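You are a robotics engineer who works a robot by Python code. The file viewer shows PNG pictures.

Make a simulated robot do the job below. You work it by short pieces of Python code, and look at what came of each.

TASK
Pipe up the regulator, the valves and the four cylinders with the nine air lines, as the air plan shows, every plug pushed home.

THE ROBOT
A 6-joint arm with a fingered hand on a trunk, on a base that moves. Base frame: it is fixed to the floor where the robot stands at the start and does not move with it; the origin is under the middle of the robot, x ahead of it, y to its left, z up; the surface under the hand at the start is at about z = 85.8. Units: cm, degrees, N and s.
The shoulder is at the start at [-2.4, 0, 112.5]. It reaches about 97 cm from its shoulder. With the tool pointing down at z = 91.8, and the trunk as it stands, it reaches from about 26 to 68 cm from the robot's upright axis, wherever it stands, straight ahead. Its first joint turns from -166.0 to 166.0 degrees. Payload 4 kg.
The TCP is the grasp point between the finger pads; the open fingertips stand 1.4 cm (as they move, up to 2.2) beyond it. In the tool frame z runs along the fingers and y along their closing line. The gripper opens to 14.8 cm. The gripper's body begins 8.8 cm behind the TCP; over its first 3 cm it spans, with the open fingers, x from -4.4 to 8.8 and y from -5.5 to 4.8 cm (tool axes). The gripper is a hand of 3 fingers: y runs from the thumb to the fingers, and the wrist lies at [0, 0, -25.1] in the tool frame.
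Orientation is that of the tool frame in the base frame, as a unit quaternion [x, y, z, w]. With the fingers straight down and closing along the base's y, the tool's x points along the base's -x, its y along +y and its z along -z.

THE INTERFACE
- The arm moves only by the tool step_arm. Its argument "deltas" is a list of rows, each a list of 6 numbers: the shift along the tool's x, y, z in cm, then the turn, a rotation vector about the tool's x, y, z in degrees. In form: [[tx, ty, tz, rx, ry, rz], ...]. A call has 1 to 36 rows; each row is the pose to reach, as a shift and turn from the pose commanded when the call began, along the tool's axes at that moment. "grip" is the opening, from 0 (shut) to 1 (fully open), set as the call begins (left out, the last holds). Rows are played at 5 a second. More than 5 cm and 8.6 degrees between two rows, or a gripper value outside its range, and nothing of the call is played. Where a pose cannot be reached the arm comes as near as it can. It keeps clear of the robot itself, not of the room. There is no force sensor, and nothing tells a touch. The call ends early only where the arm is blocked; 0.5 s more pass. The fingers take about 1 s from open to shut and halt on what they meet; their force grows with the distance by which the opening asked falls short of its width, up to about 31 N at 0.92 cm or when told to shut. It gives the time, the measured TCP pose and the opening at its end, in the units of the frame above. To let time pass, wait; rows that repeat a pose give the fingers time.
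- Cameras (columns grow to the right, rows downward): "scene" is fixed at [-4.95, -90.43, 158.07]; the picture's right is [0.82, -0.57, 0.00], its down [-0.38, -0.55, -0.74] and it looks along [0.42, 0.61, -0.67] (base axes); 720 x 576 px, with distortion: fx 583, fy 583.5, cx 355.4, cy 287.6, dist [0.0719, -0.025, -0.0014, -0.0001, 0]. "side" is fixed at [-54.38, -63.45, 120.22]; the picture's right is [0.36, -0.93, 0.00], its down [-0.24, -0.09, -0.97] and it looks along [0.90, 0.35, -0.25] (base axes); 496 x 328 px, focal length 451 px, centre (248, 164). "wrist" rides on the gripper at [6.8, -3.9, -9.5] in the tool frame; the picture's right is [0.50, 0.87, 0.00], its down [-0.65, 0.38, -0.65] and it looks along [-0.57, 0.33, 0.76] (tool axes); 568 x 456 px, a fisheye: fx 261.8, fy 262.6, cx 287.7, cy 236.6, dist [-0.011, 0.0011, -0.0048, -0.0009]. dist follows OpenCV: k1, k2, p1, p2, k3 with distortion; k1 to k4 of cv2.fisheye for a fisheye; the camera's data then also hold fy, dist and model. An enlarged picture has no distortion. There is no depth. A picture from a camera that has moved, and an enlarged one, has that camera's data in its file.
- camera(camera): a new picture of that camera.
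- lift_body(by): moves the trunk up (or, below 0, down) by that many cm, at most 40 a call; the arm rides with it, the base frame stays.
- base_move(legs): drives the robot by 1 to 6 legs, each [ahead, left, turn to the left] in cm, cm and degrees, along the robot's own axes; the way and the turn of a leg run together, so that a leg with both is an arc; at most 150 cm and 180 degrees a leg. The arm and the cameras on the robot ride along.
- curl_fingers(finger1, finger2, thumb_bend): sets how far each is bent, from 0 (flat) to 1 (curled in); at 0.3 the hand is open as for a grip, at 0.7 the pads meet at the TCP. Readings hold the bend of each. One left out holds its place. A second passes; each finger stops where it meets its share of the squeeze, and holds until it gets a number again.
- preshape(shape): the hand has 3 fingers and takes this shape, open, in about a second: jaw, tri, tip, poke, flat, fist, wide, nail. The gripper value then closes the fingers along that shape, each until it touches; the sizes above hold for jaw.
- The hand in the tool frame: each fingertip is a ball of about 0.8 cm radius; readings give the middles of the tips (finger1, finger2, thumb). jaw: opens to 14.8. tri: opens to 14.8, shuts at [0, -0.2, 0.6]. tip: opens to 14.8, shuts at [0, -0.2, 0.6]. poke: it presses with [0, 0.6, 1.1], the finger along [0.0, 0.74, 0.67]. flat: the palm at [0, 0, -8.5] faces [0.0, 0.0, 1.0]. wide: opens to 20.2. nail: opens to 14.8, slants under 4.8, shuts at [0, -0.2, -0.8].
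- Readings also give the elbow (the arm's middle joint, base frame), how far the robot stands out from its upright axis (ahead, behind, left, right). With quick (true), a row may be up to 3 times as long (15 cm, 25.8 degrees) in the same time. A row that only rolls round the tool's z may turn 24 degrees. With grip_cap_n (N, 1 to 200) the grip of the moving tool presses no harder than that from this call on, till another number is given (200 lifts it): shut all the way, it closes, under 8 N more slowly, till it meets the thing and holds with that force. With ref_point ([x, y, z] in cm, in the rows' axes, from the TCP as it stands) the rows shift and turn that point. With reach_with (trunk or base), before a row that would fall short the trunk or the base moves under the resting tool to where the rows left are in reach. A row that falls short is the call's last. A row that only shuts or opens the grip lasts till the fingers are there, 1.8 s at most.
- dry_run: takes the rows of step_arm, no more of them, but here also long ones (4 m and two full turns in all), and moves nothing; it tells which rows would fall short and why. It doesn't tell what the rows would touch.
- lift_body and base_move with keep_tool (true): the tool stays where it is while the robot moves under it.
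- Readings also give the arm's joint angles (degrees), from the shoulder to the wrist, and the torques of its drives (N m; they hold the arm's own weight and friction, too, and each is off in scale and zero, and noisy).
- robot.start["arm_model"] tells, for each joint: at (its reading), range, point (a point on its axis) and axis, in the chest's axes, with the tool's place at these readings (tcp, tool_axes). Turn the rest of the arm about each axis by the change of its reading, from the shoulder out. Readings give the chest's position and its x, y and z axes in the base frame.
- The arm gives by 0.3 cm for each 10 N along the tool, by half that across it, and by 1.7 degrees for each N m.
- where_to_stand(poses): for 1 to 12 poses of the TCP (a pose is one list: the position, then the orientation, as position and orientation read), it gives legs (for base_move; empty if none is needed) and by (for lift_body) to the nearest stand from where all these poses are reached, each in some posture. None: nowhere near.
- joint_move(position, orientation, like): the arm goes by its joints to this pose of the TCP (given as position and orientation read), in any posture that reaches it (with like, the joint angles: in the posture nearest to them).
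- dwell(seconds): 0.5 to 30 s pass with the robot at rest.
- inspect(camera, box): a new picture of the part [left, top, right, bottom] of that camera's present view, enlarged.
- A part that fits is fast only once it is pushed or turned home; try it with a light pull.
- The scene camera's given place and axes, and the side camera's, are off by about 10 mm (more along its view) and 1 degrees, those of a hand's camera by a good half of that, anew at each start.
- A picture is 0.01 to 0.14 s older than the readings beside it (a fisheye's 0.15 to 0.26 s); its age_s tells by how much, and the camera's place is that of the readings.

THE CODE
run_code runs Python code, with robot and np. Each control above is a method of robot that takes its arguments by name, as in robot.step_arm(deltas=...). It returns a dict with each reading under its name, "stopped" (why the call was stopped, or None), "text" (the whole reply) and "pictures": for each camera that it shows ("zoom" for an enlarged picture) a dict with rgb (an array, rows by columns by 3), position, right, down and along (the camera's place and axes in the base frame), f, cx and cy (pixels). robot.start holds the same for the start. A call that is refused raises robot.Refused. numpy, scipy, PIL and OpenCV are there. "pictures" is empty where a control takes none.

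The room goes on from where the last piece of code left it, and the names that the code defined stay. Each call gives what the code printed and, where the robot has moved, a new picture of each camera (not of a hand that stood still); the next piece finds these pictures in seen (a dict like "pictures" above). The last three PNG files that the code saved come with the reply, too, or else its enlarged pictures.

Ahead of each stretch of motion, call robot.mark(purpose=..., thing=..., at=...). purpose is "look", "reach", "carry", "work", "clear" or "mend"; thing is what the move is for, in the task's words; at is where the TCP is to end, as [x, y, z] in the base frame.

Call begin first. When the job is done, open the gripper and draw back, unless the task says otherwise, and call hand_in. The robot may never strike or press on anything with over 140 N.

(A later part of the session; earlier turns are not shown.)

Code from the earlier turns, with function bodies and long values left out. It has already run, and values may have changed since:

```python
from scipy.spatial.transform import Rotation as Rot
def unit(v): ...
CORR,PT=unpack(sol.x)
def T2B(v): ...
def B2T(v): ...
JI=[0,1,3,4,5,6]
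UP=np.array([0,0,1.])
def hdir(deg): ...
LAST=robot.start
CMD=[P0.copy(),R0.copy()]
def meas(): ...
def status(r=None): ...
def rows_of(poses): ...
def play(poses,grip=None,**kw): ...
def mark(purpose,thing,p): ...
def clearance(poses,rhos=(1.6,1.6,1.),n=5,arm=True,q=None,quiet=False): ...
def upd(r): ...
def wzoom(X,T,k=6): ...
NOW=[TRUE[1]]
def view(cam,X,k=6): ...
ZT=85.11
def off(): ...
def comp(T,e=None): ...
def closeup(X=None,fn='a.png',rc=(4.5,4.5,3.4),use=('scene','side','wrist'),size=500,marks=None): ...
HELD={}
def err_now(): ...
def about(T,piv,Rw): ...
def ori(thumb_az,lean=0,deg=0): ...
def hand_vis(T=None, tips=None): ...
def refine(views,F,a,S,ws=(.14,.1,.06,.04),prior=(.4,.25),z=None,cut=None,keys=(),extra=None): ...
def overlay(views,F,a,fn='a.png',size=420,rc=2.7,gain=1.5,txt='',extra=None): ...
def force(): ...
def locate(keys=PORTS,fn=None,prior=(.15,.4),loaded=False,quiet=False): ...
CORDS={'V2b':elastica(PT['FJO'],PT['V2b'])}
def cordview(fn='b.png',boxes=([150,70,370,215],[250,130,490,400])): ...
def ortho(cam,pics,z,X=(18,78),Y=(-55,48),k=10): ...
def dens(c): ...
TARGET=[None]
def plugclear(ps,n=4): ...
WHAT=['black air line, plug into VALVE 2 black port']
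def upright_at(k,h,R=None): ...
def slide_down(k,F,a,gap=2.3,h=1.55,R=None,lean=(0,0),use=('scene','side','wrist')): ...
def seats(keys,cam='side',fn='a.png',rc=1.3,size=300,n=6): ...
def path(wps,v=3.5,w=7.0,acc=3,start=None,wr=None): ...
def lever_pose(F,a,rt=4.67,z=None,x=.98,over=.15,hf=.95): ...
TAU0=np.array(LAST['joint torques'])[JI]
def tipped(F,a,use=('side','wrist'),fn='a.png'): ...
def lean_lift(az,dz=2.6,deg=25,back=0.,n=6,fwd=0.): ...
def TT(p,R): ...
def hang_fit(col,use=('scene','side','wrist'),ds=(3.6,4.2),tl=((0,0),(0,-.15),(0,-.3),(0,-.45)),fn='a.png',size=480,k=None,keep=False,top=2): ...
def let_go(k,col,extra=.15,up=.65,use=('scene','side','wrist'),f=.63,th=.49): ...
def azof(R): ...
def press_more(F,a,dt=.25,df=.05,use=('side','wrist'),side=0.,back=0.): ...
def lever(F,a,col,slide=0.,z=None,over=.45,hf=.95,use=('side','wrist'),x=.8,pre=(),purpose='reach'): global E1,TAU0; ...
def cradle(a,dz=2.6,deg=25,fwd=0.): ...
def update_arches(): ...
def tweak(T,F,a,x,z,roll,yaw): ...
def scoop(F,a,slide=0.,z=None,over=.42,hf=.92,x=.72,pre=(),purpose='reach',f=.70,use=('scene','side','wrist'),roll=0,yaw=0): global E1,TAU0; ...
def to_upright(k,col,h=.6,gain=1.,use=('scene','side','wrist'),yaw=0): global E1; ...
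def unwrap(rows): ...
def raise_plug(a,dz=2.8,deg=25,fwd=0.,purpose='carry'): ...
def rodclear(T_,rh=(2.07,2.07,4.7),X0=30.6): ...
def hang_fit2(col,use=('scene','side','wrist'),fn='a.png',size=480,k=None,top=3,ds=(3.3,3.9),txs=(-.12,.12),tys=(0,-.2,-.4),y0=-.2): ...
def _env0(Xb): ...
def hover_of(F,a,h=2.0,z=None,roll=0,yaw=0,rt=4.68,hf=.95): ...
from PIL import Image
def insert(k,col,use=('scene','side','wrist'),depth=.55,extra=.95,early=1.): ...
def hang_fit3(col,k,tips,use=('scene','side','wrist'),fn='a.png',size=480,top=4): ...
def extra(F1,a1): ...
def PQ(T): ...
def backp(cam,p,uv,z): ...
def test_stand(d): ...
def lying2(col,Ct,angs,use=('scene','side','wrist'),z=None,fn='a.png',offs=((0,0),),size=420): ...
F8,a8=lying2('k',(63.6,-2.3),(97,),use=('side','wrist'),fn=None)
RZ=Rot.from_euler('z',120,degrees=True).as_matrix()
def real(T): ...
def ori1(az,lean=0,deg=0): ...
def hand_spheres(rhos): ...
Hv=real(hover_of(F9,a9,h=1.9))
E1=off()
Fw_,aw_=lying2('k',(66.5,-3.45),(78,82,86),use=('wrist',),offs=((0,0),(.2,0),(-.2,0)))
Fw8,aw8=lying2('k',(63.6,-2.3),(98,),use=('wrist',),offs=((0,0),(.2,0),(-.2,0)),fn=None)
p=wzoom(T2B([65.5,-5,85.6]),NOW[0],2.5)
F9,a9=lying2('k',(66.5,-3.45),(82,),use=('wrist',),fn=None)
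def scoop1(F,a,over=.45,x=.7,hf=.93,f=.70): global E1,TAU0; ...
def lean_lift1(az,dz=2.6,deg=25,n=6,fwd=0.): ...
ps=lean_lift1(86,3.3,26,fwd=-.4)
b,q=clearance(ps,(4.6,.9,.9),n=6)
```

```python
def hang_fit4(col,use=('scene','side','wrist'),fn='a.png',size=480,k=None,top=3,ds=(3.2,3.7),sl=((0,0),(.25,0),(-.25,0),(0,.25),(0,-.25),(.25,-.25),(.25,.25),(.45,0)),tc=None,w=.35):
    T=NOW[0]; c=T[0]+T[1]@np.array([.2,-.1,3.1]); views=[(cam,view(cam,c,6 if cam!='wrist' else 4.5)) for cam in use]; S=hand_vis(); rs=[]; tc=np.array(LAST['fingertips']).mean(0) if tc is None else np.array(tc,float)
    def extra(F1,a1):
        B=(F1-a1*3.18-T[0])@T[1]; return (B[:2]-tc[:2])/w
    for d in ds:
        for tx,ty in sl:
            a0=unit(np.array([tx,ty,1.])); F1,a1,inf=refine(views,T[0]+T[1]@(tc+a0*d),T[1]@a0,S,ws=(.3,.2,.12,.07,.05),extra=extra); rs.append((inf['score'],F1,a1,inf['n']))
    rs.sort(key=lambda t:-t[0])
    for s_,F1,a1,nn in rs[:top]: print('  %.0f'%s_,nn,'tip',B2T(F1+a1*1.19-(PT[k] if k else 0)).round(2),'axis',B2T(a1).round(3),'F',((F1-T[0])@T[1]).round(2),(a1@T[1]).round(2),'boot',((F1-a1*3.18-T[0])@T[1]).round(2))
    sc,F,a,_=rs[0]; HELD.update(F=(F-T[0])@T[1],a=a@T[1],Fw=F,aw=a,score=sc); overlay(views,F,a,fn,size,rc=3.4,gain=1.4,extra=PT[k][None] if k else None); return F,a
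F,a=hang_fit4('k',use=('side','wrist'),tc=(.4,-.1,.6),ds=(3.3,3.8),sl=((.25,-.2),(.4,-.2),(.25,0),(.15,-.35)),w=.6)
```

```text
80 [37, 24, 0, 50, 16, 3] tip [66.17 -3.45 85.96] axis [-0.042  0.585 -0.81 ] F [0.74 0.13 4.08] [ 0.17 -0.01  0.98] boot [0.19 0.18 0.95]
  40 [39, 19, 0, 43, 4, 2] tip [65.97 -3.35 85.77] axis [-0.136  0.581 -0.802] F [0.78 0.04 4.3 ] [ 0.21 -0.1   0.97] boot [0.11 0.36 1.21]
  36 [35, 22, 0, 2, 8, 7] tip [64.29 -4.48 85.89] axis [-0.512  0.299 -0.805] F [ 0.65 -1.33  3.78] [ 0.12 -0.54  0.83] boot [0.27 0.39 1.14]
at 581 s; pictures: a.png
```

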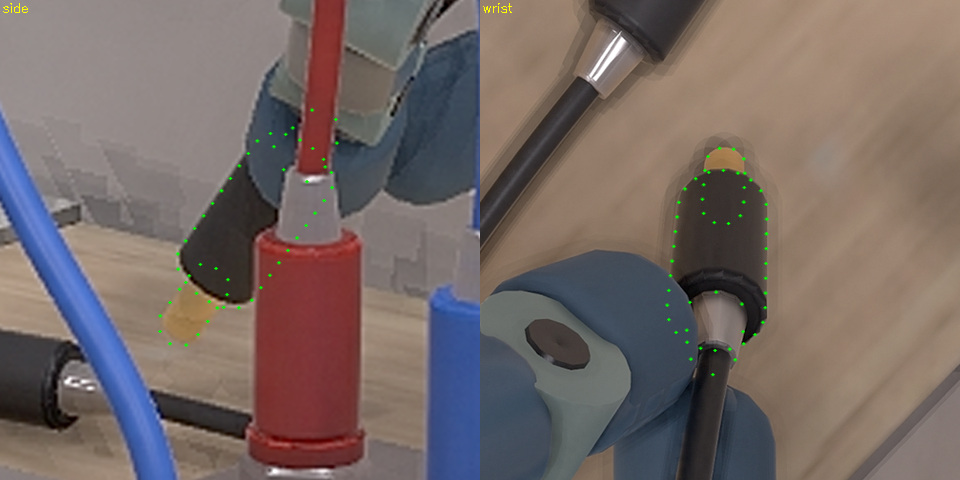

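```python
upd(robot.curl_fingers(finger1=.697)); status(); F,a=hang_fit4('k',use=('side','wrist'),ds=(3.4,3.8),sl=((0,0),(.2,0),(.15,.1)))
update_arches()
print(B2T(CORDS['V4b'])[::2].round(1).tolist()); print(B2T(CORDS['V3b'])[::2].round(1).tolist()); print(B2T(CORDS['V1b'])[::3].round(1).tolist()); print(B2T(CORDS['V1k'])[::3].round(1).tolist())
Hs=dict(HELD); HELD['F'],HELD['a']=np.array([.15,.1,4.1]),unit(np.array([.05,.03,1]))
for az in (110,120,130,140,150,165,180,195,210):
    T=upright_at('HDO',-1.1,ori1(az)); b,q=clearance([T],(.9,.9,.9),q=np.array([32,9,0,134,7,23,np.clip((200.7-az-120-32+180)%360-180,-170,170)]),quiet=True); print(az,sorted([(v[0],k,v[1]) for k,v in b.items()])[:5],q.round(0))
HELD.update(Hs)
```

```text
t 582.1 stopped None TCP(table) [66.27 -6.95 90.2 ] err [ 0.12 -0.1   0.13] [ 0.02 -0.24  0.09] gap 0.38 bend [0.67, 0.69, 0.7]
   tips [[1.13, 0.7, 0.71], [-0.82, 0.52, 0.61], [-0.03, -0.9, 0.6]] q [17.7, 49.6, 0.0, 69.3, 36.2, 55.4, -39.9] tau [-0.16, -24.85, 0.05, -4.96, 0.46, 0.06, -0.03]
  58 [36, 25, 0, 29, 15, 1] tip [66.27 -3.65 85.53] axis [-0.03   0.538 -0.842] F [0.43 0.08 4.37] [ 0.12 -0.03  0.99] boot [0.06 0.16 1.21]
  49 [34, 23, 0, 22, 12, 1] tip [66.48 -3.75 85.7 ] axis [ 0.089  0.545 -0.834] F [0.38 0.14 4.18] [0.08 0.09 0.99] boot [ 0.13 -0.14  1.02]
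  42 [39, 14, 0, 36, 0, 0] tip [66.73 -3.75 84.93] axis [ 0.146  0.39  -0.909] F [0.19 0.22 4.88] [-0.1   0.07  0.99] boot [ 0.51 -0.01  1.72]
[[34.2, -28.7, 94.0], [34.5, -28.0, 97.1], [34.8, -25.9, 99.5], [35.9, -23.9, 101.7], [37.8, -22.5, 103.8], [40.6, -22.3, 105.3], [43.6, -23.3, 105.9], [46.0, -25.3, 105.6], [47.7, -27.7, 104.3], [48.6, -30.2, 102.5], [49.1, -32.4, 100.3], [49.3, -33.7, 97.3], [49.5, -33.9, 94.1]]
[[34.3, -39.9, 94.0], [33.8, -39.1, 97.0], [33.4, -37.2, 99.6], [33.9, -34.9, 101.7], [34.9, -32.5, 103.7], [36.4, -30.2, 105.4], [39.0, -28.6, 106.2], [42.2, -27.9, 106.2], [45.2, -27.4, 105.5], [47.4, -27.6, 103.3], [48.6, -28.5, 100.4], [49.3, -29.3, 97.3], [49.5, -29.7, 94.1]]
[[38.8, -17.6, 94.0], [38.5, -15.5, 98.3], [38.2, -12.8, 102.3], [40.6, -11.2, 106.0], [45.1, -11.4, 107.0], [48.5, -14.6, 105.8], [50.0, -18.2, 103.1], [50.1, -20.5, 98.9], [49.5, -21.4, 94.1]]
[[34.2, -17.6, 94.0], [34.7, -16.3, 98.6], [37.0, -14.0, 102.1], [40.6, -13.6, 105.2], [44.8, -14.9, 106.9], [48.9, -17.3, 106.1], [52.0, -19.6, 103.4], [53.1, -20.9, 98.9], [53.1, -21.4, 94.2]]
110 [(-2.66, 'cordV3b', 'wrist'), (0.53, 'cordV4b', 'f0_12'), (2.7, 'plugHDI', 'f2_2'), (2.75, 'portHDO', 'f0_0'), (3.6, 'HD', 'f0_0')] [ 30.  11.   0. 130.   2.  31. -60.]
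120 [(-2.63, 'cordV3b', 'wrist'), (0.22, 'cordV4b', 'f0_11'), (2.75, 'portHDO', 'f0_0'), (2.88, 'plugHDI', 'f0_2'), (3.6, 'HD', 'f0_0')] [ 30.  11.   0. 130.   2.  31. -70.]
130 [(-2.61, 'cordV3b', 'wrist'), (-0.08, 'cordV4b', 'f0_10'), (2.52, 'plugHDI', 'f0_3'), (2.75, 'portHDO', 'f0_0'), (3.6, 'HD', 'f0_0')] [ 30.  10.   0. 131.   3.  30. -82.]
140 [(-2.59, 'cordV3b', 'wrist'), (-0.42, 'cordV4b', 'f0_9'), (2.11, 'plugHDI', 'f0_4'), (2.75, 'portHDO', 'f0_0'), (3.6, 'HD', 'f0_0')] [ 31.  10.   0. 131.   4.  30. -93.]
150 [(-2.62, 'cordV3b', 'wrist'), (-0.62, 'cordV4b', 'f0_8'), (1.68, 'plugHDI', 'f0_4'), (2.75, 'portHDO', 'f0_0'), (3.6, 'HD', 'f0_0')] [  31.   10.    0.  131.    6.   29. -104.]
165 [(-2.68, 'cordV3b', 'wrist'), (-0.46, 'cordV4b', 'f0_7'), (1.19, 'plugHDI', 'f0_4'), (2.75, 'portHDO', 'f0_0'), (3.6, 'HD', 'f0_0')] [  32.   10.    0.  131.    8.   29. -122.]
180 [(-2.74, 'cordV3b', 'wrist'), (-0.01, 'cordV4b', 'f0_6'), (1.0, 'plugHDI', 'f0_4'), (2.75, 'portHDO', 'f0_0'), (3.6, 'HD', 'f0_0')] [  32.   10.    0.  131.    9.   29. -139.]
195 [(-2.77, 'cordV3b', 'wrist'), (0.73, 'cordV4b', 'f0_5'), (1.19, 'plugHDI', 'f0_4'), (2.75, 'portHDO', 'f0_0'), (3.6, 'HD', 'f0_0')] [  33.   10.    0.  131.   11.   30. -156.]
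210 [(-2.77, 'cordV3b', 'wrist'), (1.43, 'cordV4b', 'f0_4'), (1.69, 'plugHDI', 'f0_4'), (2.75, 'portHDO', 'f0_0'), (3.6, 'HD', 'f0_0')] [  33.   11.    0.  131.   12.   31. -172.]
at 582 s; pictures: scene, wrist, side, a.png
```

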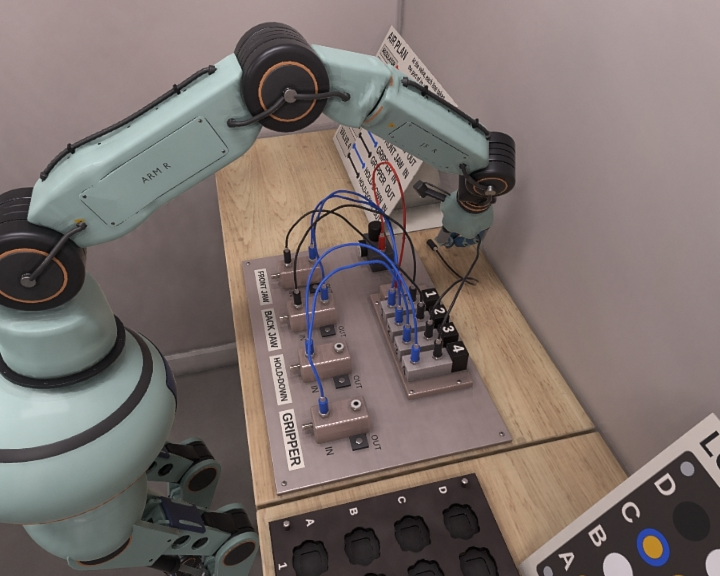

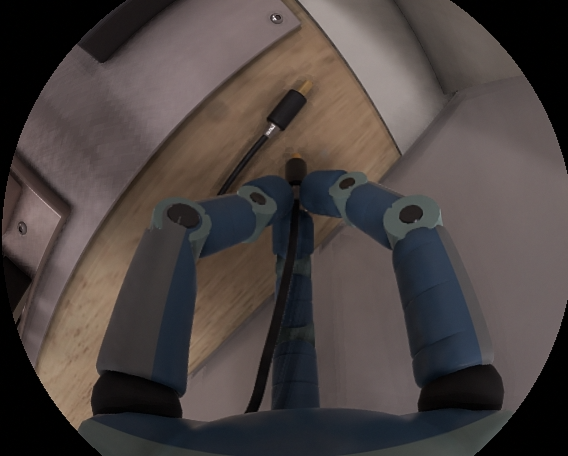

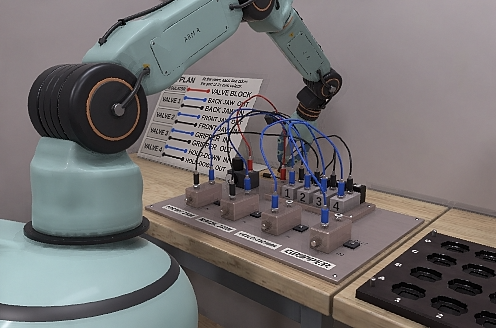

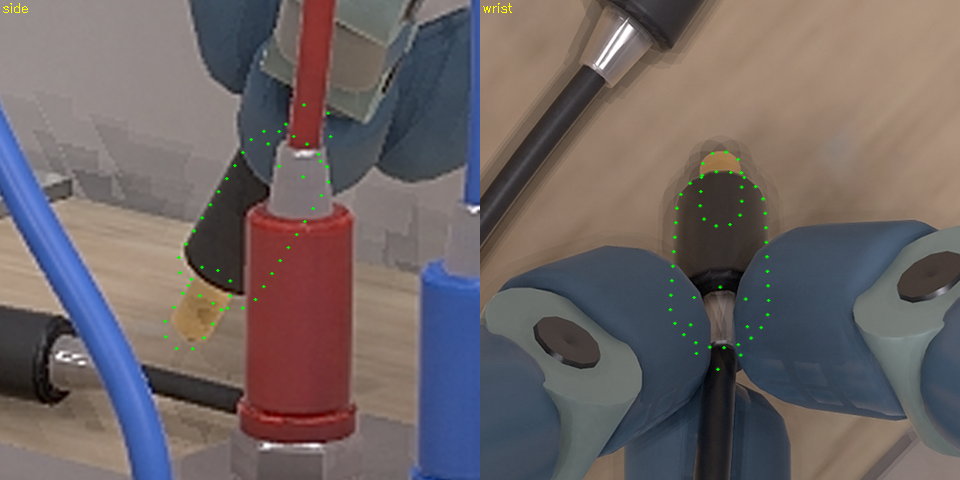

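```python
HELD['F'],HELD['a']=np.array([.2,.05,4.2]),unit(np.array([.06,0,1]))
H=comp(upright_at('HDO',1.2,ori1(135)),(T2B([0,.1,0]),np.eye(3))); print(B2T(H[0]).round(2))
wps=[TT((65.6,-10,97.5),ori1(84,-100,15)),TT((62,-18,109),ori1(84,-120,4)),TT((53.5,-24.5,115),ori1(98)),TT((44.5,-25.5,114.8),ori1(120)),TT((40.4,-25.3,110.5),ori1(130)),TT((39.6,-26,105.3),ori1(134,150,2)),TT((38.9,-28,101),ori1(135,160,3)),H]
ps=path(wps,v=2.7,w=6,acc=3); b,q=clearance(ps,(.9,.9,.9),n=8); plugclear(ps,5)
for i in range(len(ps)-10,len(ps)): print(i,B2T(ps[i][0]).round(1),sorted([(v[0],k,v[1]) for k,v in clearance([ps[i]],(.9,.9,.9),quiet=True,arm=False)[0].items()])[:2])
```

```text
[ 38.77 -28.87  97.54]
28 rows; clear: [(-0.78, 'cordV3b', 'f1_13', 27), (0.26, 'cordV4b', 'f0_7', 27), (2.28, 'wall', 'forearm', 0), (3.16, 'cordVB', 'cam', 4), (3.39, 'cordtmp', 'f2_0', 0), (3.45, 'plugHDI', 'f0_1', 27), (3.8, 'table', 'f1_0', 0), (5.15, 'portHDO', 'f0_0', 27)]
   ik err 0.00 qmin [ 16.  -2.   0.  69.   3.  33. -91.] qmax [ 32.  49.   0. 130.  35.  75. -24.] max step 7.0 end [ 32.   7.   0. 130.   7.  33. -91.]
   plug: [(0.73, 'table'), (1.29, 'portHDO'), (2.15, 'HD'), (2.38, 'cordV3b'), (2.69, 'cordtmp')]
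18 [ 44.1 -25.5 114.7] [(7.2, 'cordV3b', 'f2_0'), (7.29, 'cordV4b', 'f0_0')]
19 [ 42.  -25.4 113.2] [(5.63, 'cordV3b', 'f2_0'), (5.98, 'cordV4b', 'f1_0')]
20 [ 40.6 -25.3 111. ] [(3.63, 'cordV3b', 'f2_0'), (4.27, 'cordV4b', 'f1_0')]
21 [ 40.  -25.4 108.5] [(1.63, 'cordV3b', 'f2_0'), (2.54, 'cordV4b', 'f1_1')]
22 [ 39.7 -25.9 105.9] [(-0.01, 'cordV3b', 'f2_3'), (1.34, 'cordV4b', 'f1_4')]
23 [ 39.3 -26.7 103.5] [(-0.26, 'cordV3b', 'f2_5'), (1.1, 'cordV4b', 'f0_4')]
24 [ 38.9 -27.9 101.2] [(-0.17, 'cordV3b', 'f1_9'), (1.13, 'cordV4b', 'f0_5')]
25 [ 38.8 -28.5  99.2] [(-0.63, 'cordV3b', 'f1_11'), (0.73, 'cordV4b', 'f0_6')]
26 [ 38.8 -28.8  98. ] [(-0.73, 'cordV3b', 'f1_13'), (0.4, 'cordV4b', 'f0_7')]
27 [ 38.8 -28.9  97.5] [(-0.78, 'cordV3b', 'f1_13'), (0.26, 'cordV4b', 'f0_7')]
at 582 s; pictures: none, as the robot has not moved
```

```python
mark('carry',WHAT[0],H[0]); play(ps+ps[-1:]*2,grip=0,grip_cap_n=7.5); status(); E1=off(); NOW[0]=(CMD[0]+E1[0],E1[1]@CMD[1]); TARGET[0]='HDO'; locate(); F,a=hang_fit4('k',k='HDO',ds=(3.2,3.6),sl=((0,0),(.2,0),(-.15,0),(.1,.2),(.1,-.2)))
```

```text
t 588.5 stopped None TCP(table) [ 38.64 -28.86  97.37] err [-0.13  0.01 -0.17] [ 0.02  0.28 -0.02] gap 0.01 bend [0.68, 0.7, 0.7]
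   tips [[0.85, 0.44, 0.68], [-0.48, 0.47, 0.66], [0.01, -0.63, 0.79]] q [32.4, 7.3, 0.0, 129.9, 6.8, 33.3, -91.6] tau [-0.22, -12.23, -0.18, -3.47, -0.08, -0.2, -0.01]
   target hole 0.70 [280.9 297.2] [281.2 297.5]
located by 2 ports: true-cmd [-0.06  0.04 -0.11] [ 0.02  0.22 -0.03] res 0.0
  133 [32, 20, 0, 48, 30, 0, 23, 11, 0] tip [-0.04  0.09  0.99] axis [ 0.056  0.002 -0.998] F [0.27 0.18 4.29] [0.   0.02 1.  ] boot [0.26 0.13 1.12]
  133 [32, 20, 0, 48, 30, 0, 23, 11, 0] tip [-0.04  0.09  0.99] axis [ 0.057  0.002 -0.998] F [0.27 0.18 4.29] [0.   0.02 1.  ] boot [0.27 0.13 1.11]
  80 [28, 19, 0, 49, 32, 0, 21, 11, 0] tip [-0.16 -0.06  0.99] axis [-0.038 -0.107 -0.994] F [0.28 0.16 4.3 ] [ 0.06 -0.11  0.99] boot [0.07 0.52 1.15]
at 589 s; pictures: scene, wrist, side, a.png
```

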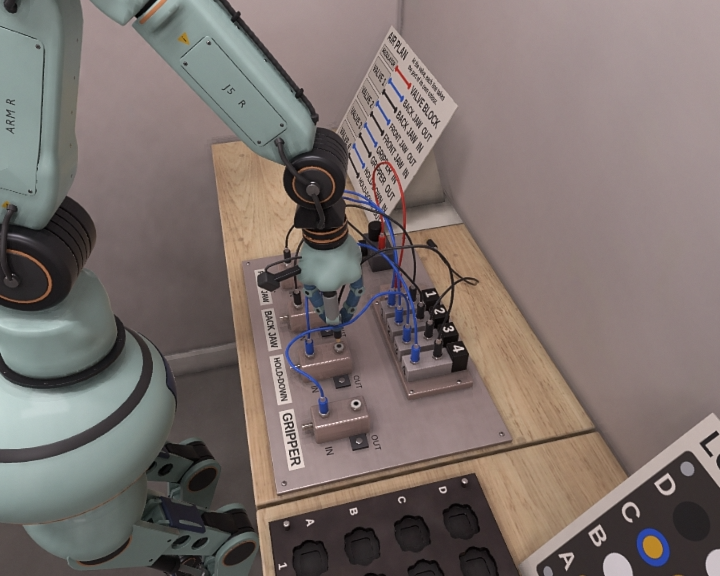

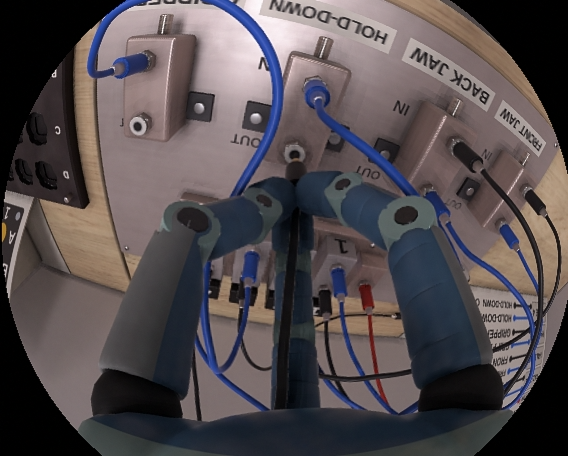

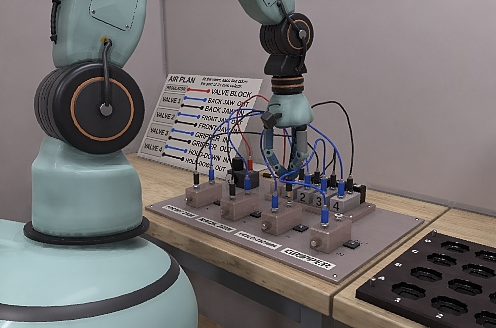

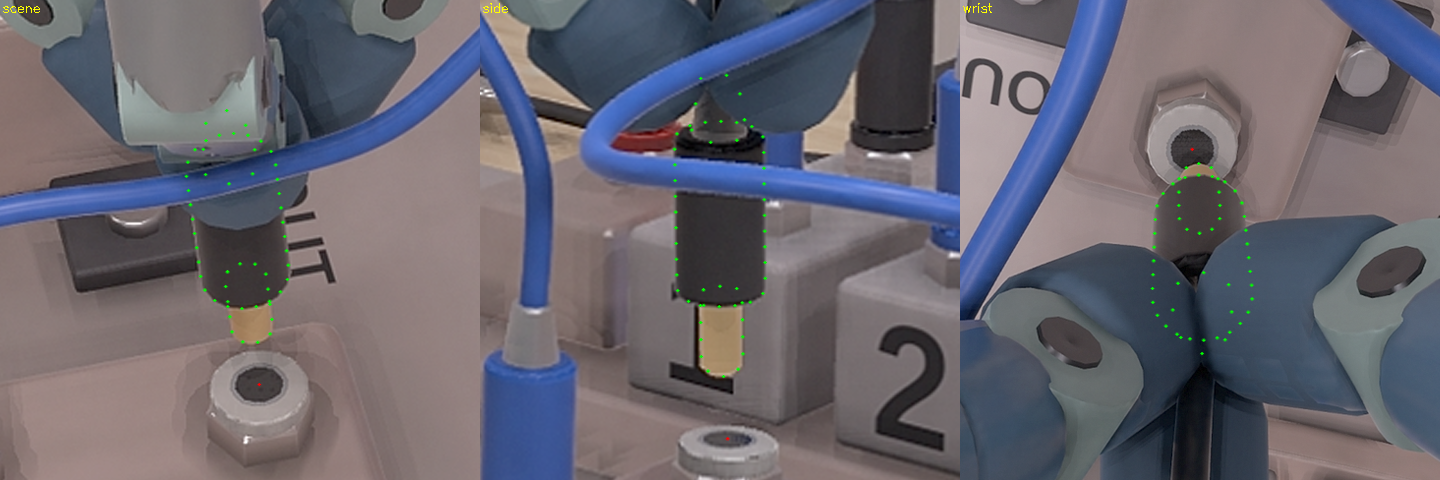

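```python
F,a=insert('HDO','k',extra=1.05,early=.7)
```

```text
tips [[0.85, 0.44, 0.68], [-0.48, 0.47, 0.66], [0.01, -0.63, 0.79]] force [ 0.8 -0.7  0.9]
  84 [28, 6, 0, 52, 15, 0, 19, 0, 0] tip-port [-0.02 -0.02 -0.28] axis [-0.002 -0.012 -1.   ]
  82 [28, 6, 0, 52, 15, 0, 17, 0, 0] tip-port [-0.01 -0.02 -0.28] axis [ 0.005 -0.011 -1.   ]
  81 [28, 5, 0, 51, 15, 0, 17, 0, 0] tip-port [-0.02 -0.01 -0.28] axis [-0.001 -0.007 -1.   ]
t 591.9 stopped None TCP(table) [ 39.02 -29.02  94.79] err [-0.   -0.06  0.76] [ 0.02 -0.23  0.11] gap 0.01 bend [0.69, 0.7, 0.7]
   tips [[0.91, 0.56, 0.56], [-0.48, 0.47, 0.66], [0.01, -0.63, 0.79]] q [32.1, 11.9, 0.0, 128.9, 6.7, 31.5, -91.5] tau [-0.59, -5.17, -0.26, 0.83, 0.09, -0.37, -0.06]
push [-1.3 -0.7 20.3]
HDO face - port [-0.03 -0.05 -0.05] axis [-0.001 -0.001 -1.   ] [23, 0, 0, 49, 0, 0, 20, 0, 0] score 59
at 592 s; pictures: scene, wrist, side, b.png, a.png
```

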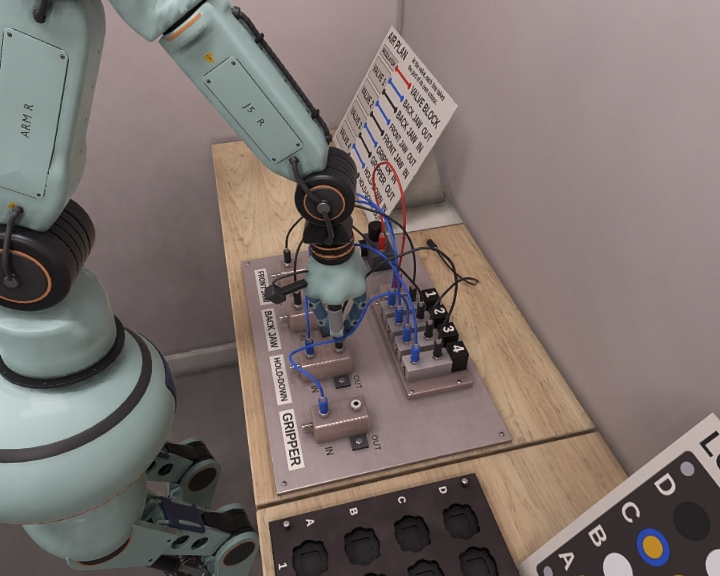

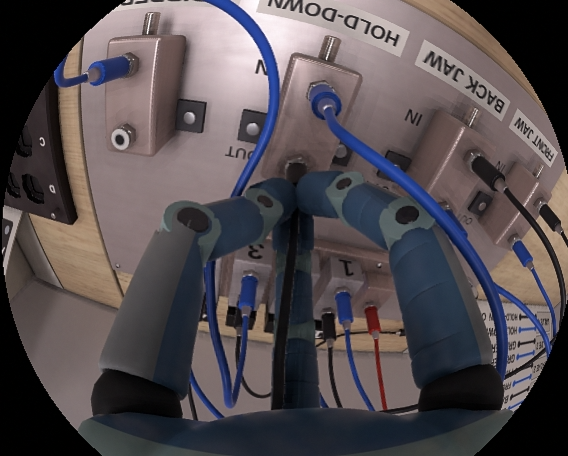

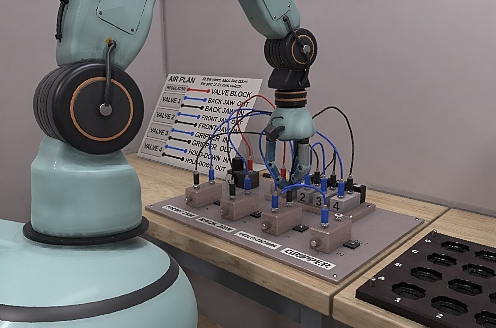

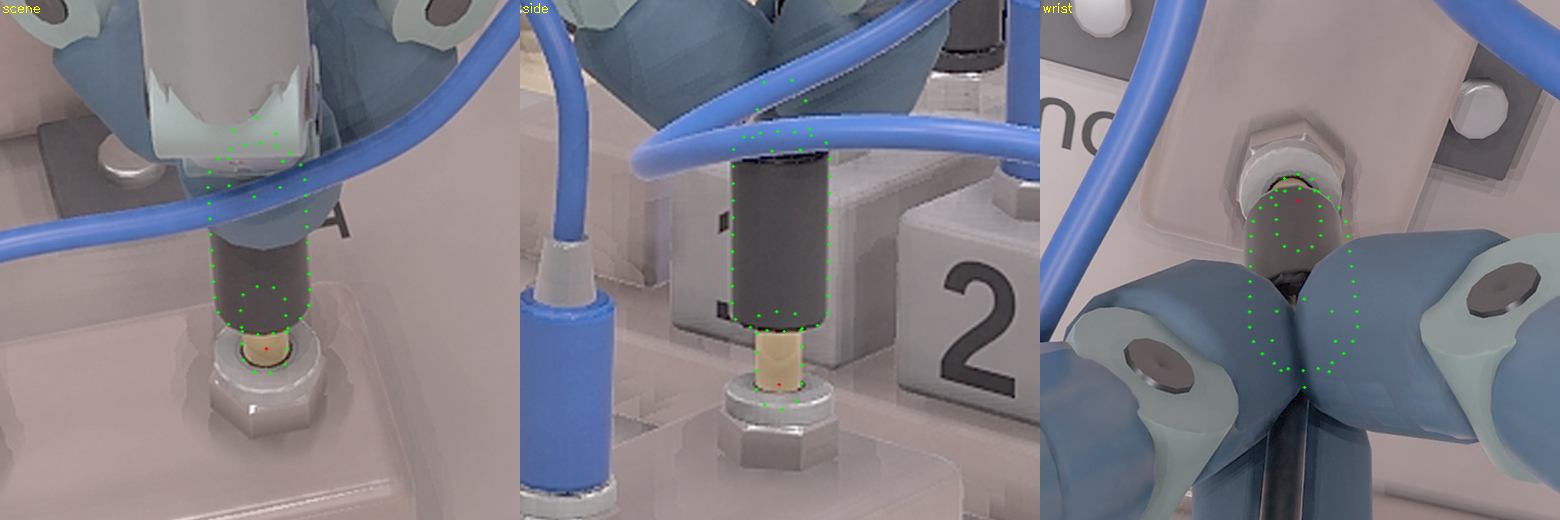

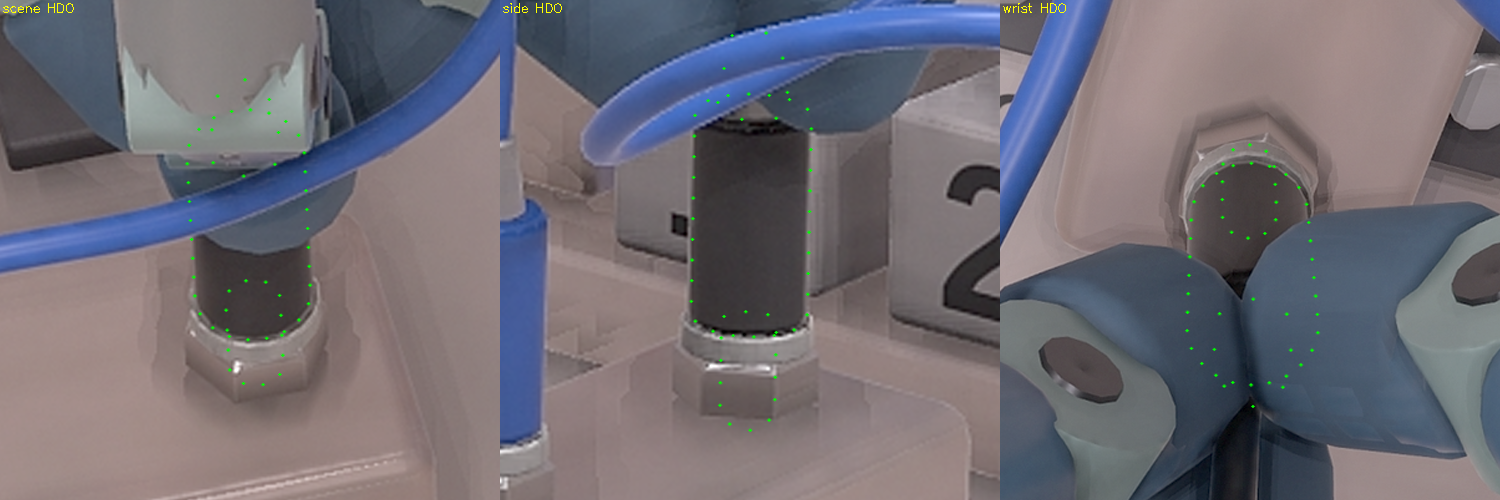

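```python
F,a=let_go('HDO','k',extra=0,up=.85,f=.64,th=.64); status()
```

```text
[[1.66, 0.98, 0.54], [-1.54, 0.96, 0.64], [0.02, -1.91, 0.59]]
HDO face - port [-0.03 -0.05 -0.02] axis [ 0.016  0.011 -1.   ] [0, 0, 0, 62, 0, 3, 54, 0, 2] score 74
t 593.6 stopped None TCP(table) [ 39.01 -29.19  94.98] err [-0.01 -0.23  0.1 ] [ 0.13 -0.22  0.11] gap 1.82 bend [0.64, 0.64, 0.64]
   tips [[1.66, 0.98, 0.54], [-1.54, 0.96, 0.64], [0.02, -1.91, 0.59]] q [32.3, 11.6, 0.0, 129.0, 6.6, 31.7, -91.5] tau [0.04, -13.11, -0.26, -2.99, -0.03, -0.09, -0.03]
at 594 s; pictures: scene, wrist, side, a.png
```

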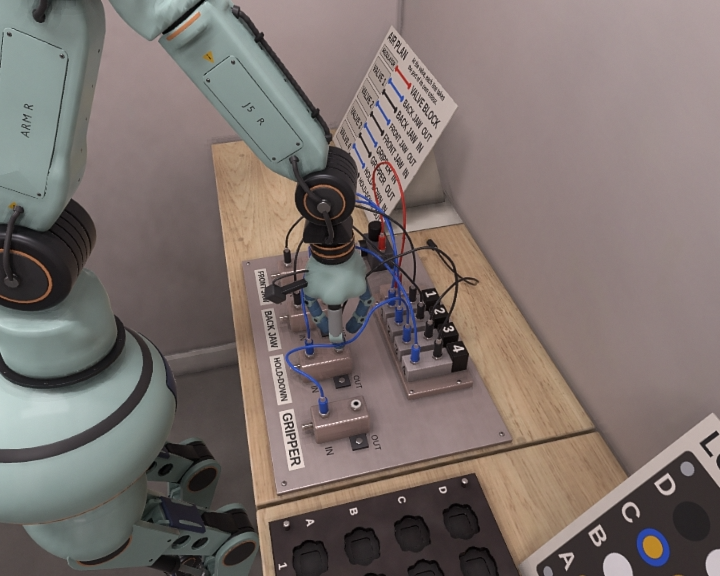

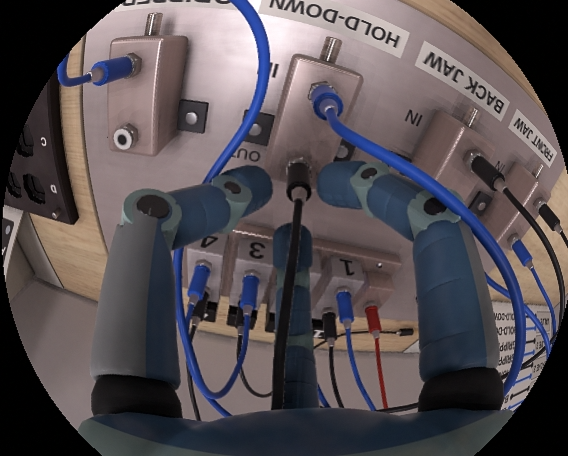

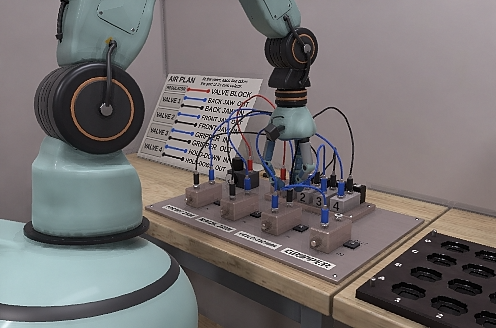

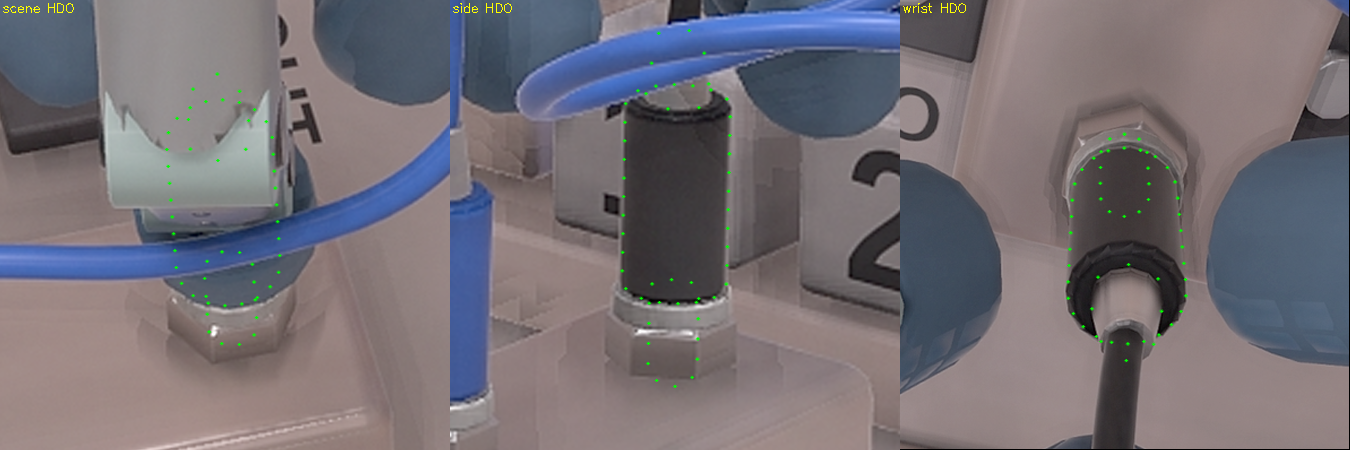

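```python
F8,a8=lying2('k',(63.6,-2.3),(94,98,102),use=('scene',),offs=((0,0),(0,.4),(0,-.4)),fn='a.png')
Hv=hover_of(F8,a8,h=1.9,roll=-4); print(B2T(Hv[0]).round(2))
wps=[(CMD[0]+T2B([-.3,.6,4]),CMD[1]),TT((38.5,-26.8,104.5),ori(254,160,2)),TT((39,-25,111),ori(243)),TT((47,-21.5,115),ori(210)),TT((57,-18,113.5),ori(172)),TT((62.3,-13.5,105),ori(137,180,2)),TT((63.5,-9.5,97),ori(114,180,4)),TT((63.9,-7,92),ori(102,180,4)),Hv]
ps=path(wps,v=3.4,w=7.8,acc=3); b,q=clearance(ps,(1.9,1.9,1.9),n=9); clearance([Hv],(1.9,1.9,4.65),n=4,q=q)
```

```text
71 [56, 22, 5] front [63.32 -1.22 85.74] dir 99.4
  71 [56, 22, 5] front [63.32 -1.22 85.74] dir 99.3
[63.93 -5.12 88.93]
28 rows; clear: [(-2.62, 'cordV3b', 'wrist', 0), (-0.68, 'cordV4b', 'f0_8', 1), (0.59, 'plugHDO', 'f0_0', 0), (1.37, 'wall', 'cam', 27), (1.96, 'cordtmp', 'f1_0', 27), (2.2, 'plan', 'cam', 24), (2.27, 'table', 'f1_0', 27), (2.31, 'plugHDI', 'f0_2', 0), (2.73, 'board', 'f1_1', 27)]
   ik err 0.00 qmin [  6.  -5.   0.  72.   0.  32. -90.] qmax [ 32.  47.   0. 129.   6.  75.  94.] max step 9.0 end [ 6. 47.  0. 73.  3. 49. 94.]
1 rows; clear: [(0.86, 'plan', 'f2_8', 0), (1.37, 'wall', 'cam', 0), (1.96, 'cordtmp', 'f1_0', 0), (2.27, 'table', 'f1_0', 0)]
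   ik err 0.00 qmin [ 6. 47.  0. 73.  3. 49. 94.] qmax [ 6. 47.  0. 73.  3. 49. 94.] max step 0 end [ 6. 47.  0. 73.  3. 49. 94.]
at 594 s; pictures: a.png
```

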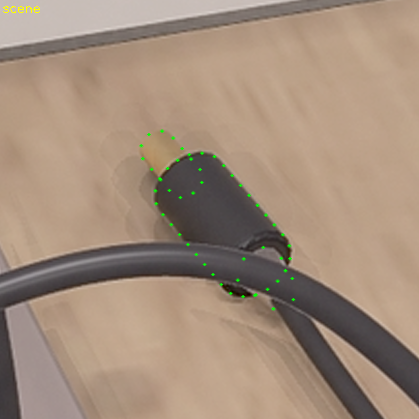

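```python
Hv=hover_of(F8,a8,h=1.6,roll=-4); Hv=(Hv[0]+T2B([.1,-.4,0]),Hv[1]); wps[-1]=Hv; ps=path(wps,v=3.4,w=7.8,acc=3)
mark('clear',WHAT[0],ps[6][0]); WHAT[0]='second plug of the black line from VALVE 3'; mark('reach',WHAT[0],Hv[0])
play(ps+ps[-1:]); upd(robot.curl_fingers(finger1=.64,finger2=.64,thumb_bend=.49)); status(); E1=off(); NOW[0]=(meas()[0]+T2B([.02,.18,0]),meas()[1])
Ff,af=lying2('k',(63.55,-2.35),(95,99),use=('side',),fn=None); Fw_,aw_=lying2('k',(63.55,-2.35),(95,99),use=('wrist',),offs=((0,0),(.2,0),(-.2,0))); print(B2T(Ff-Fw_).round(2))
cordview()
```

```text
t 600.4 stopped None TCP(table) [64.04 -5.45 88.77] err [0.01 0.07 0.14] [-0.04 -0.2   0.1 ] gap 4.27 bend [0.64, 0.64, 0.49]
   tips [[1.67, 0.84, 0.64], [-1.7, 0.92, 0.6], [-0.02, -4.62, 0.68]] q [6.7, 46.7, 0.0, 72.4, 3.0, 49.2, 93.2] tau [-0.34, -24.33, -0.31, -4.7, 0.1, -0.1, -0.01]
  69 [60, 27, 6] front [63.39 -1.19 85.76] dir 102.0
  62 [60, 26, 6] front [63.44 -1.16 85.75] dir 98.0
  70 [60, 18, 16] front [63.47 -1.18 85.74] dir 99.1
  70 [60, 18, 16] front [63.47 -1.18 85.74] dir 99.1
[-0.08 -0.01  0.02]
at 600 s; pictures: scene, wrist, side, a.png, b.png
```

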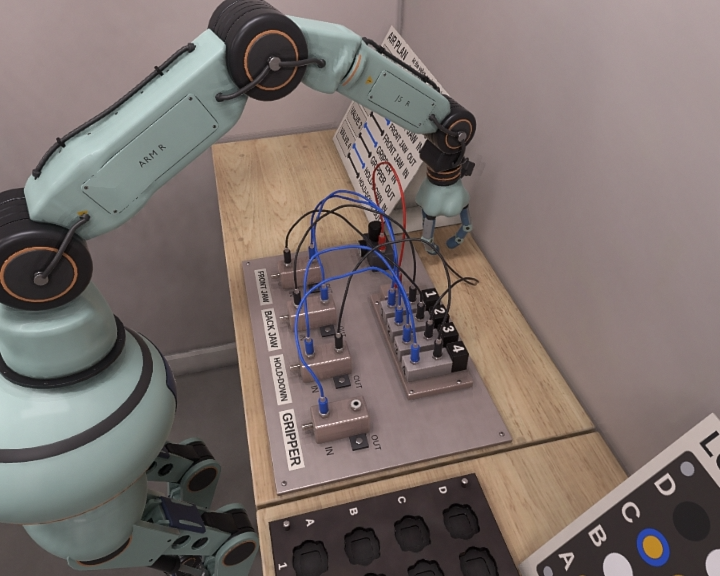

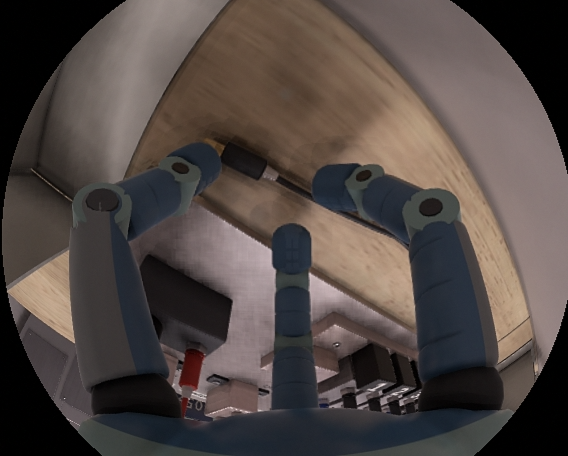

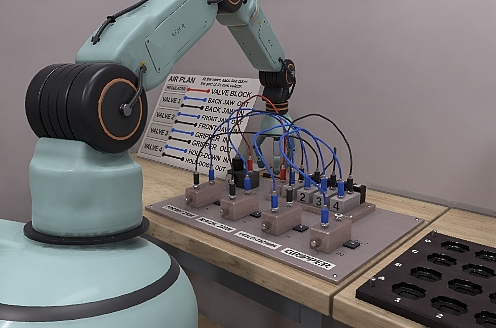

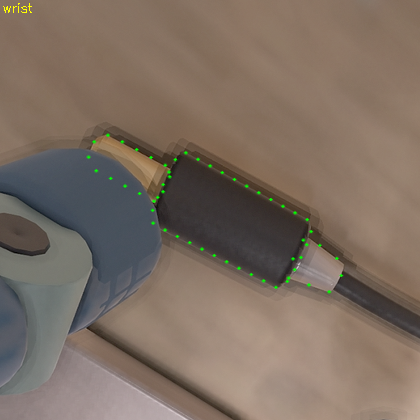

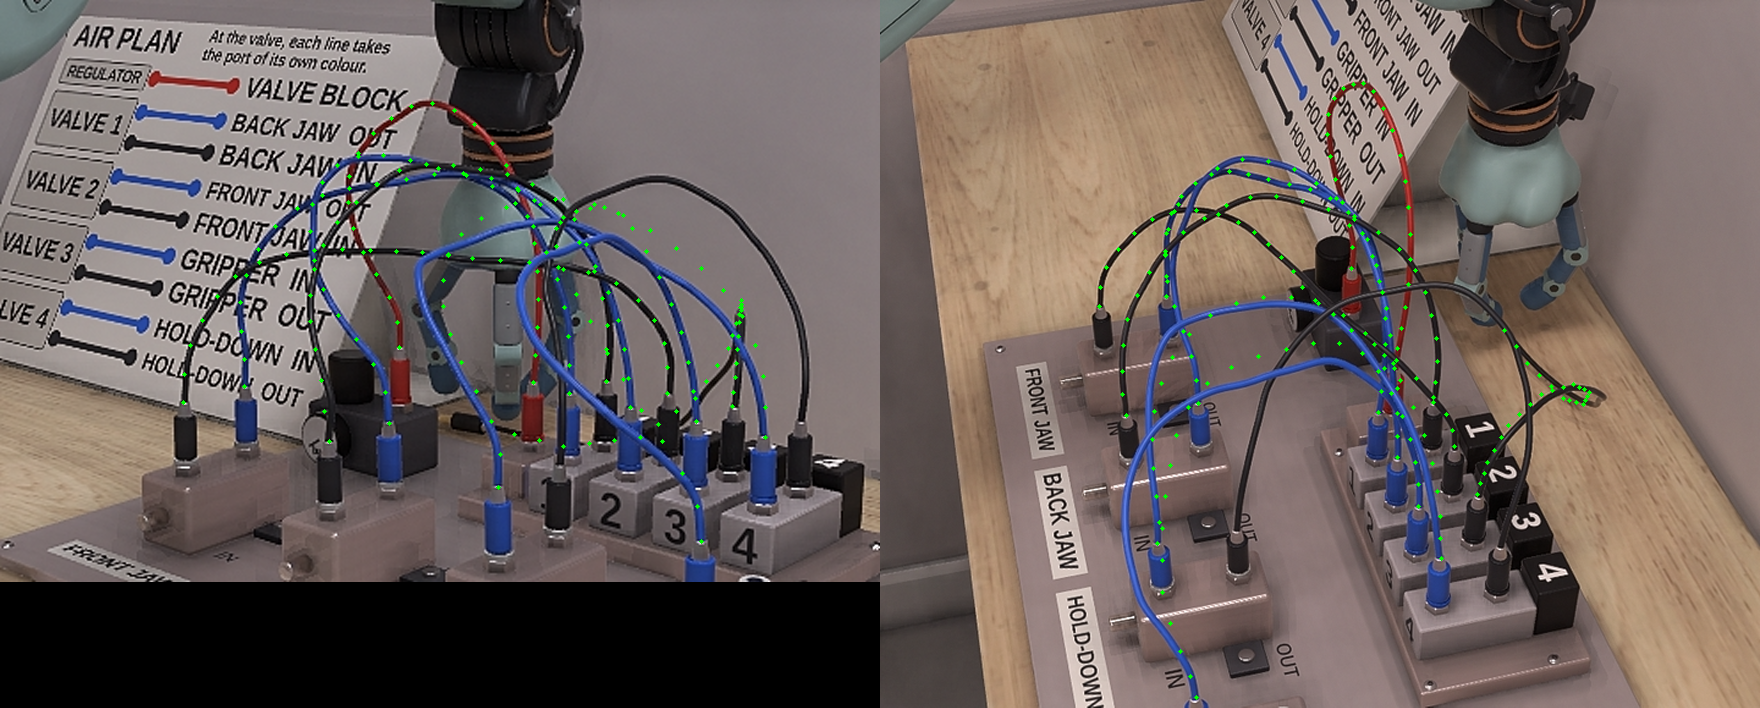

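```python
F8,a8=Fw_,aw_
b,q=clearance([hover_of(F8,a8,h=-.35,roll=-3)],(1.9,1.9,4.65),n=4)
F,a=scoop(F8,a8,over=.42,x=.68,roll=-3,hf=.94,use=('side','wrist'))
```

```text
1 rows; clear: [(0.05, 'table', 'f1_0', 0), (0.36, 'cordtmp', 'f1_0', 0), (1.0, 'wall', 'cam', 0), (1.28, 'board', 'f1_4', 0)]
   ik err 0.00 qmin [ 6. 49.  0. 71.  3. 49. 94.] qmax [ 6. 49.  0. 71.  3. 49. 94.] max step 0 end [ 6. 49.  0. 71.  3. 49. 94.]
pressed [[1.67, 0.84, 0.64], [-1.7, 0.92, 0.6], [-0.03, -4.66, 0.51]]
force [0.1 1.3 0.1] [[0.85, 0.4, 0.66], [-0.71, 0.37, 0.6], [0.0, -4.45, 0.62]]
  95 [44, 7, 0, 58, 0, 15] [63.65 -1.46 85.69] pitch 15.0
tips along [-4.07 -4.03  0.59] side [ 0.71 -0.85 -0.12] up [-0.7  -0.72  0.64] z [86.06 86.04 86.16]
at 603 s; pictures: scene, wrist, side, a.png
```

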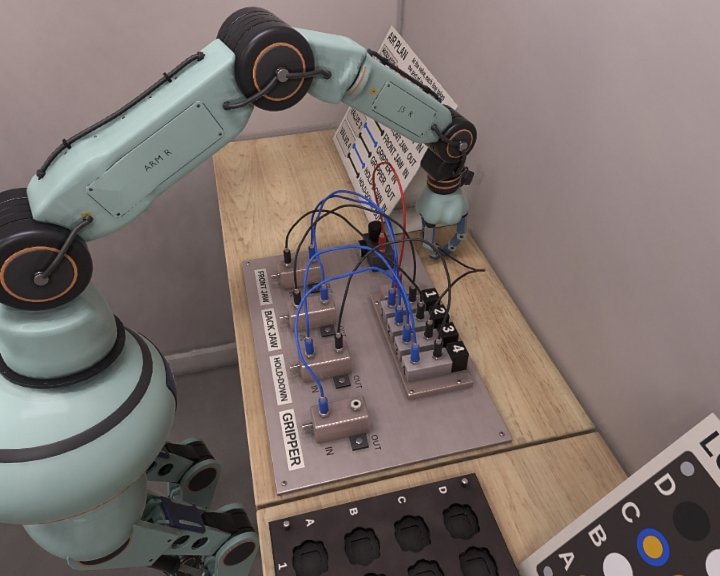

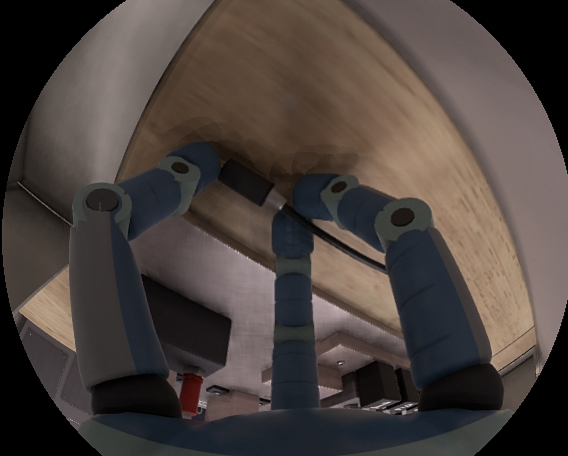

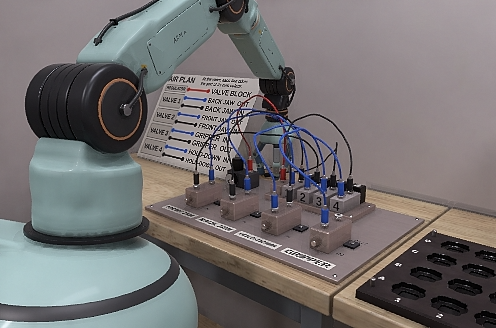

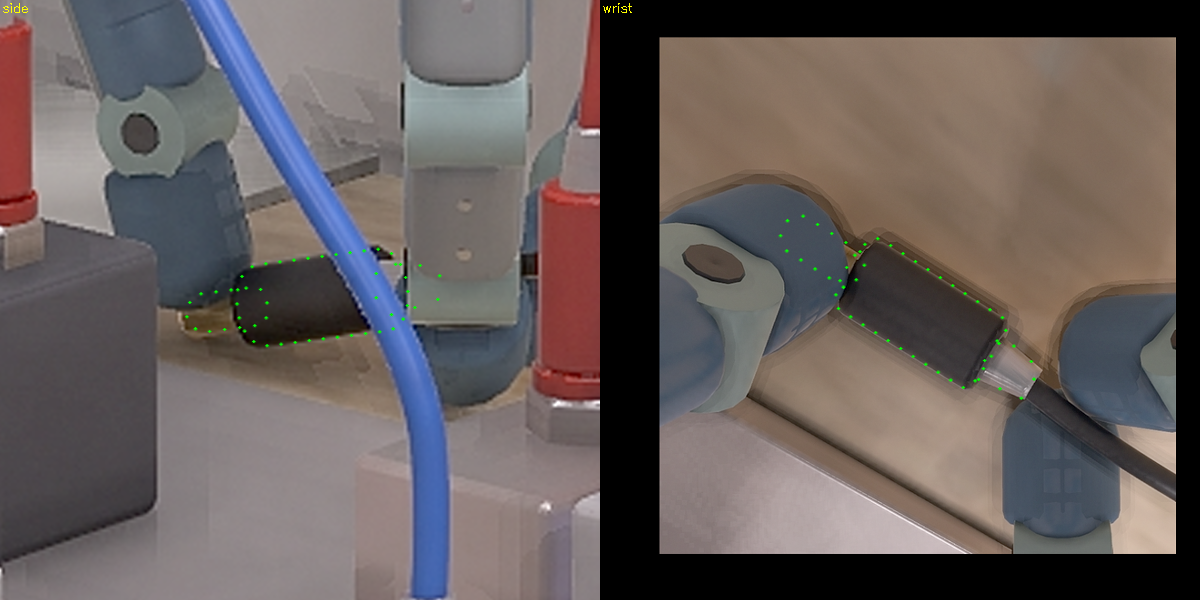

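```python
CORDS.pop('tmp',None)
b,q=clearance(lean_lift(88,3.3,27),(.9,.9,4.6),n=5)
if b['wall'][0]>.8 and b['plan'][0]>.8: raise_plug(hdir(88),dz=3.3,deg=27)
```

```text
6 rows; clear: [(0.35, 'table', 'f1_0', 0), (0.98, 'wall', 'cam', 0), (1.69, 'plan', 'f2_8', 1), (1.83, 'board', 'f1_4', 0), (2.04, 'cordVB', 'forearm', 0)]
   ik err 0.00 qmin [ 6. 46.  0. 71.  3. 47. 59.] qmax [17. 49.  0. 78. 41. 50. 94.] max step 11.0 end [17. 46.  0. 78. 41. 50. 59.]
[[0.68, 0.38, 0.61], [-0.71, 0.37, 0.6], [-0.03, -4.65, 0.57]] [16.8, 46.1, 0.0, 77.5, 41.2, 50.7, 58.6]
at 605 s; pictures: scene, wrist, side, a.png
```

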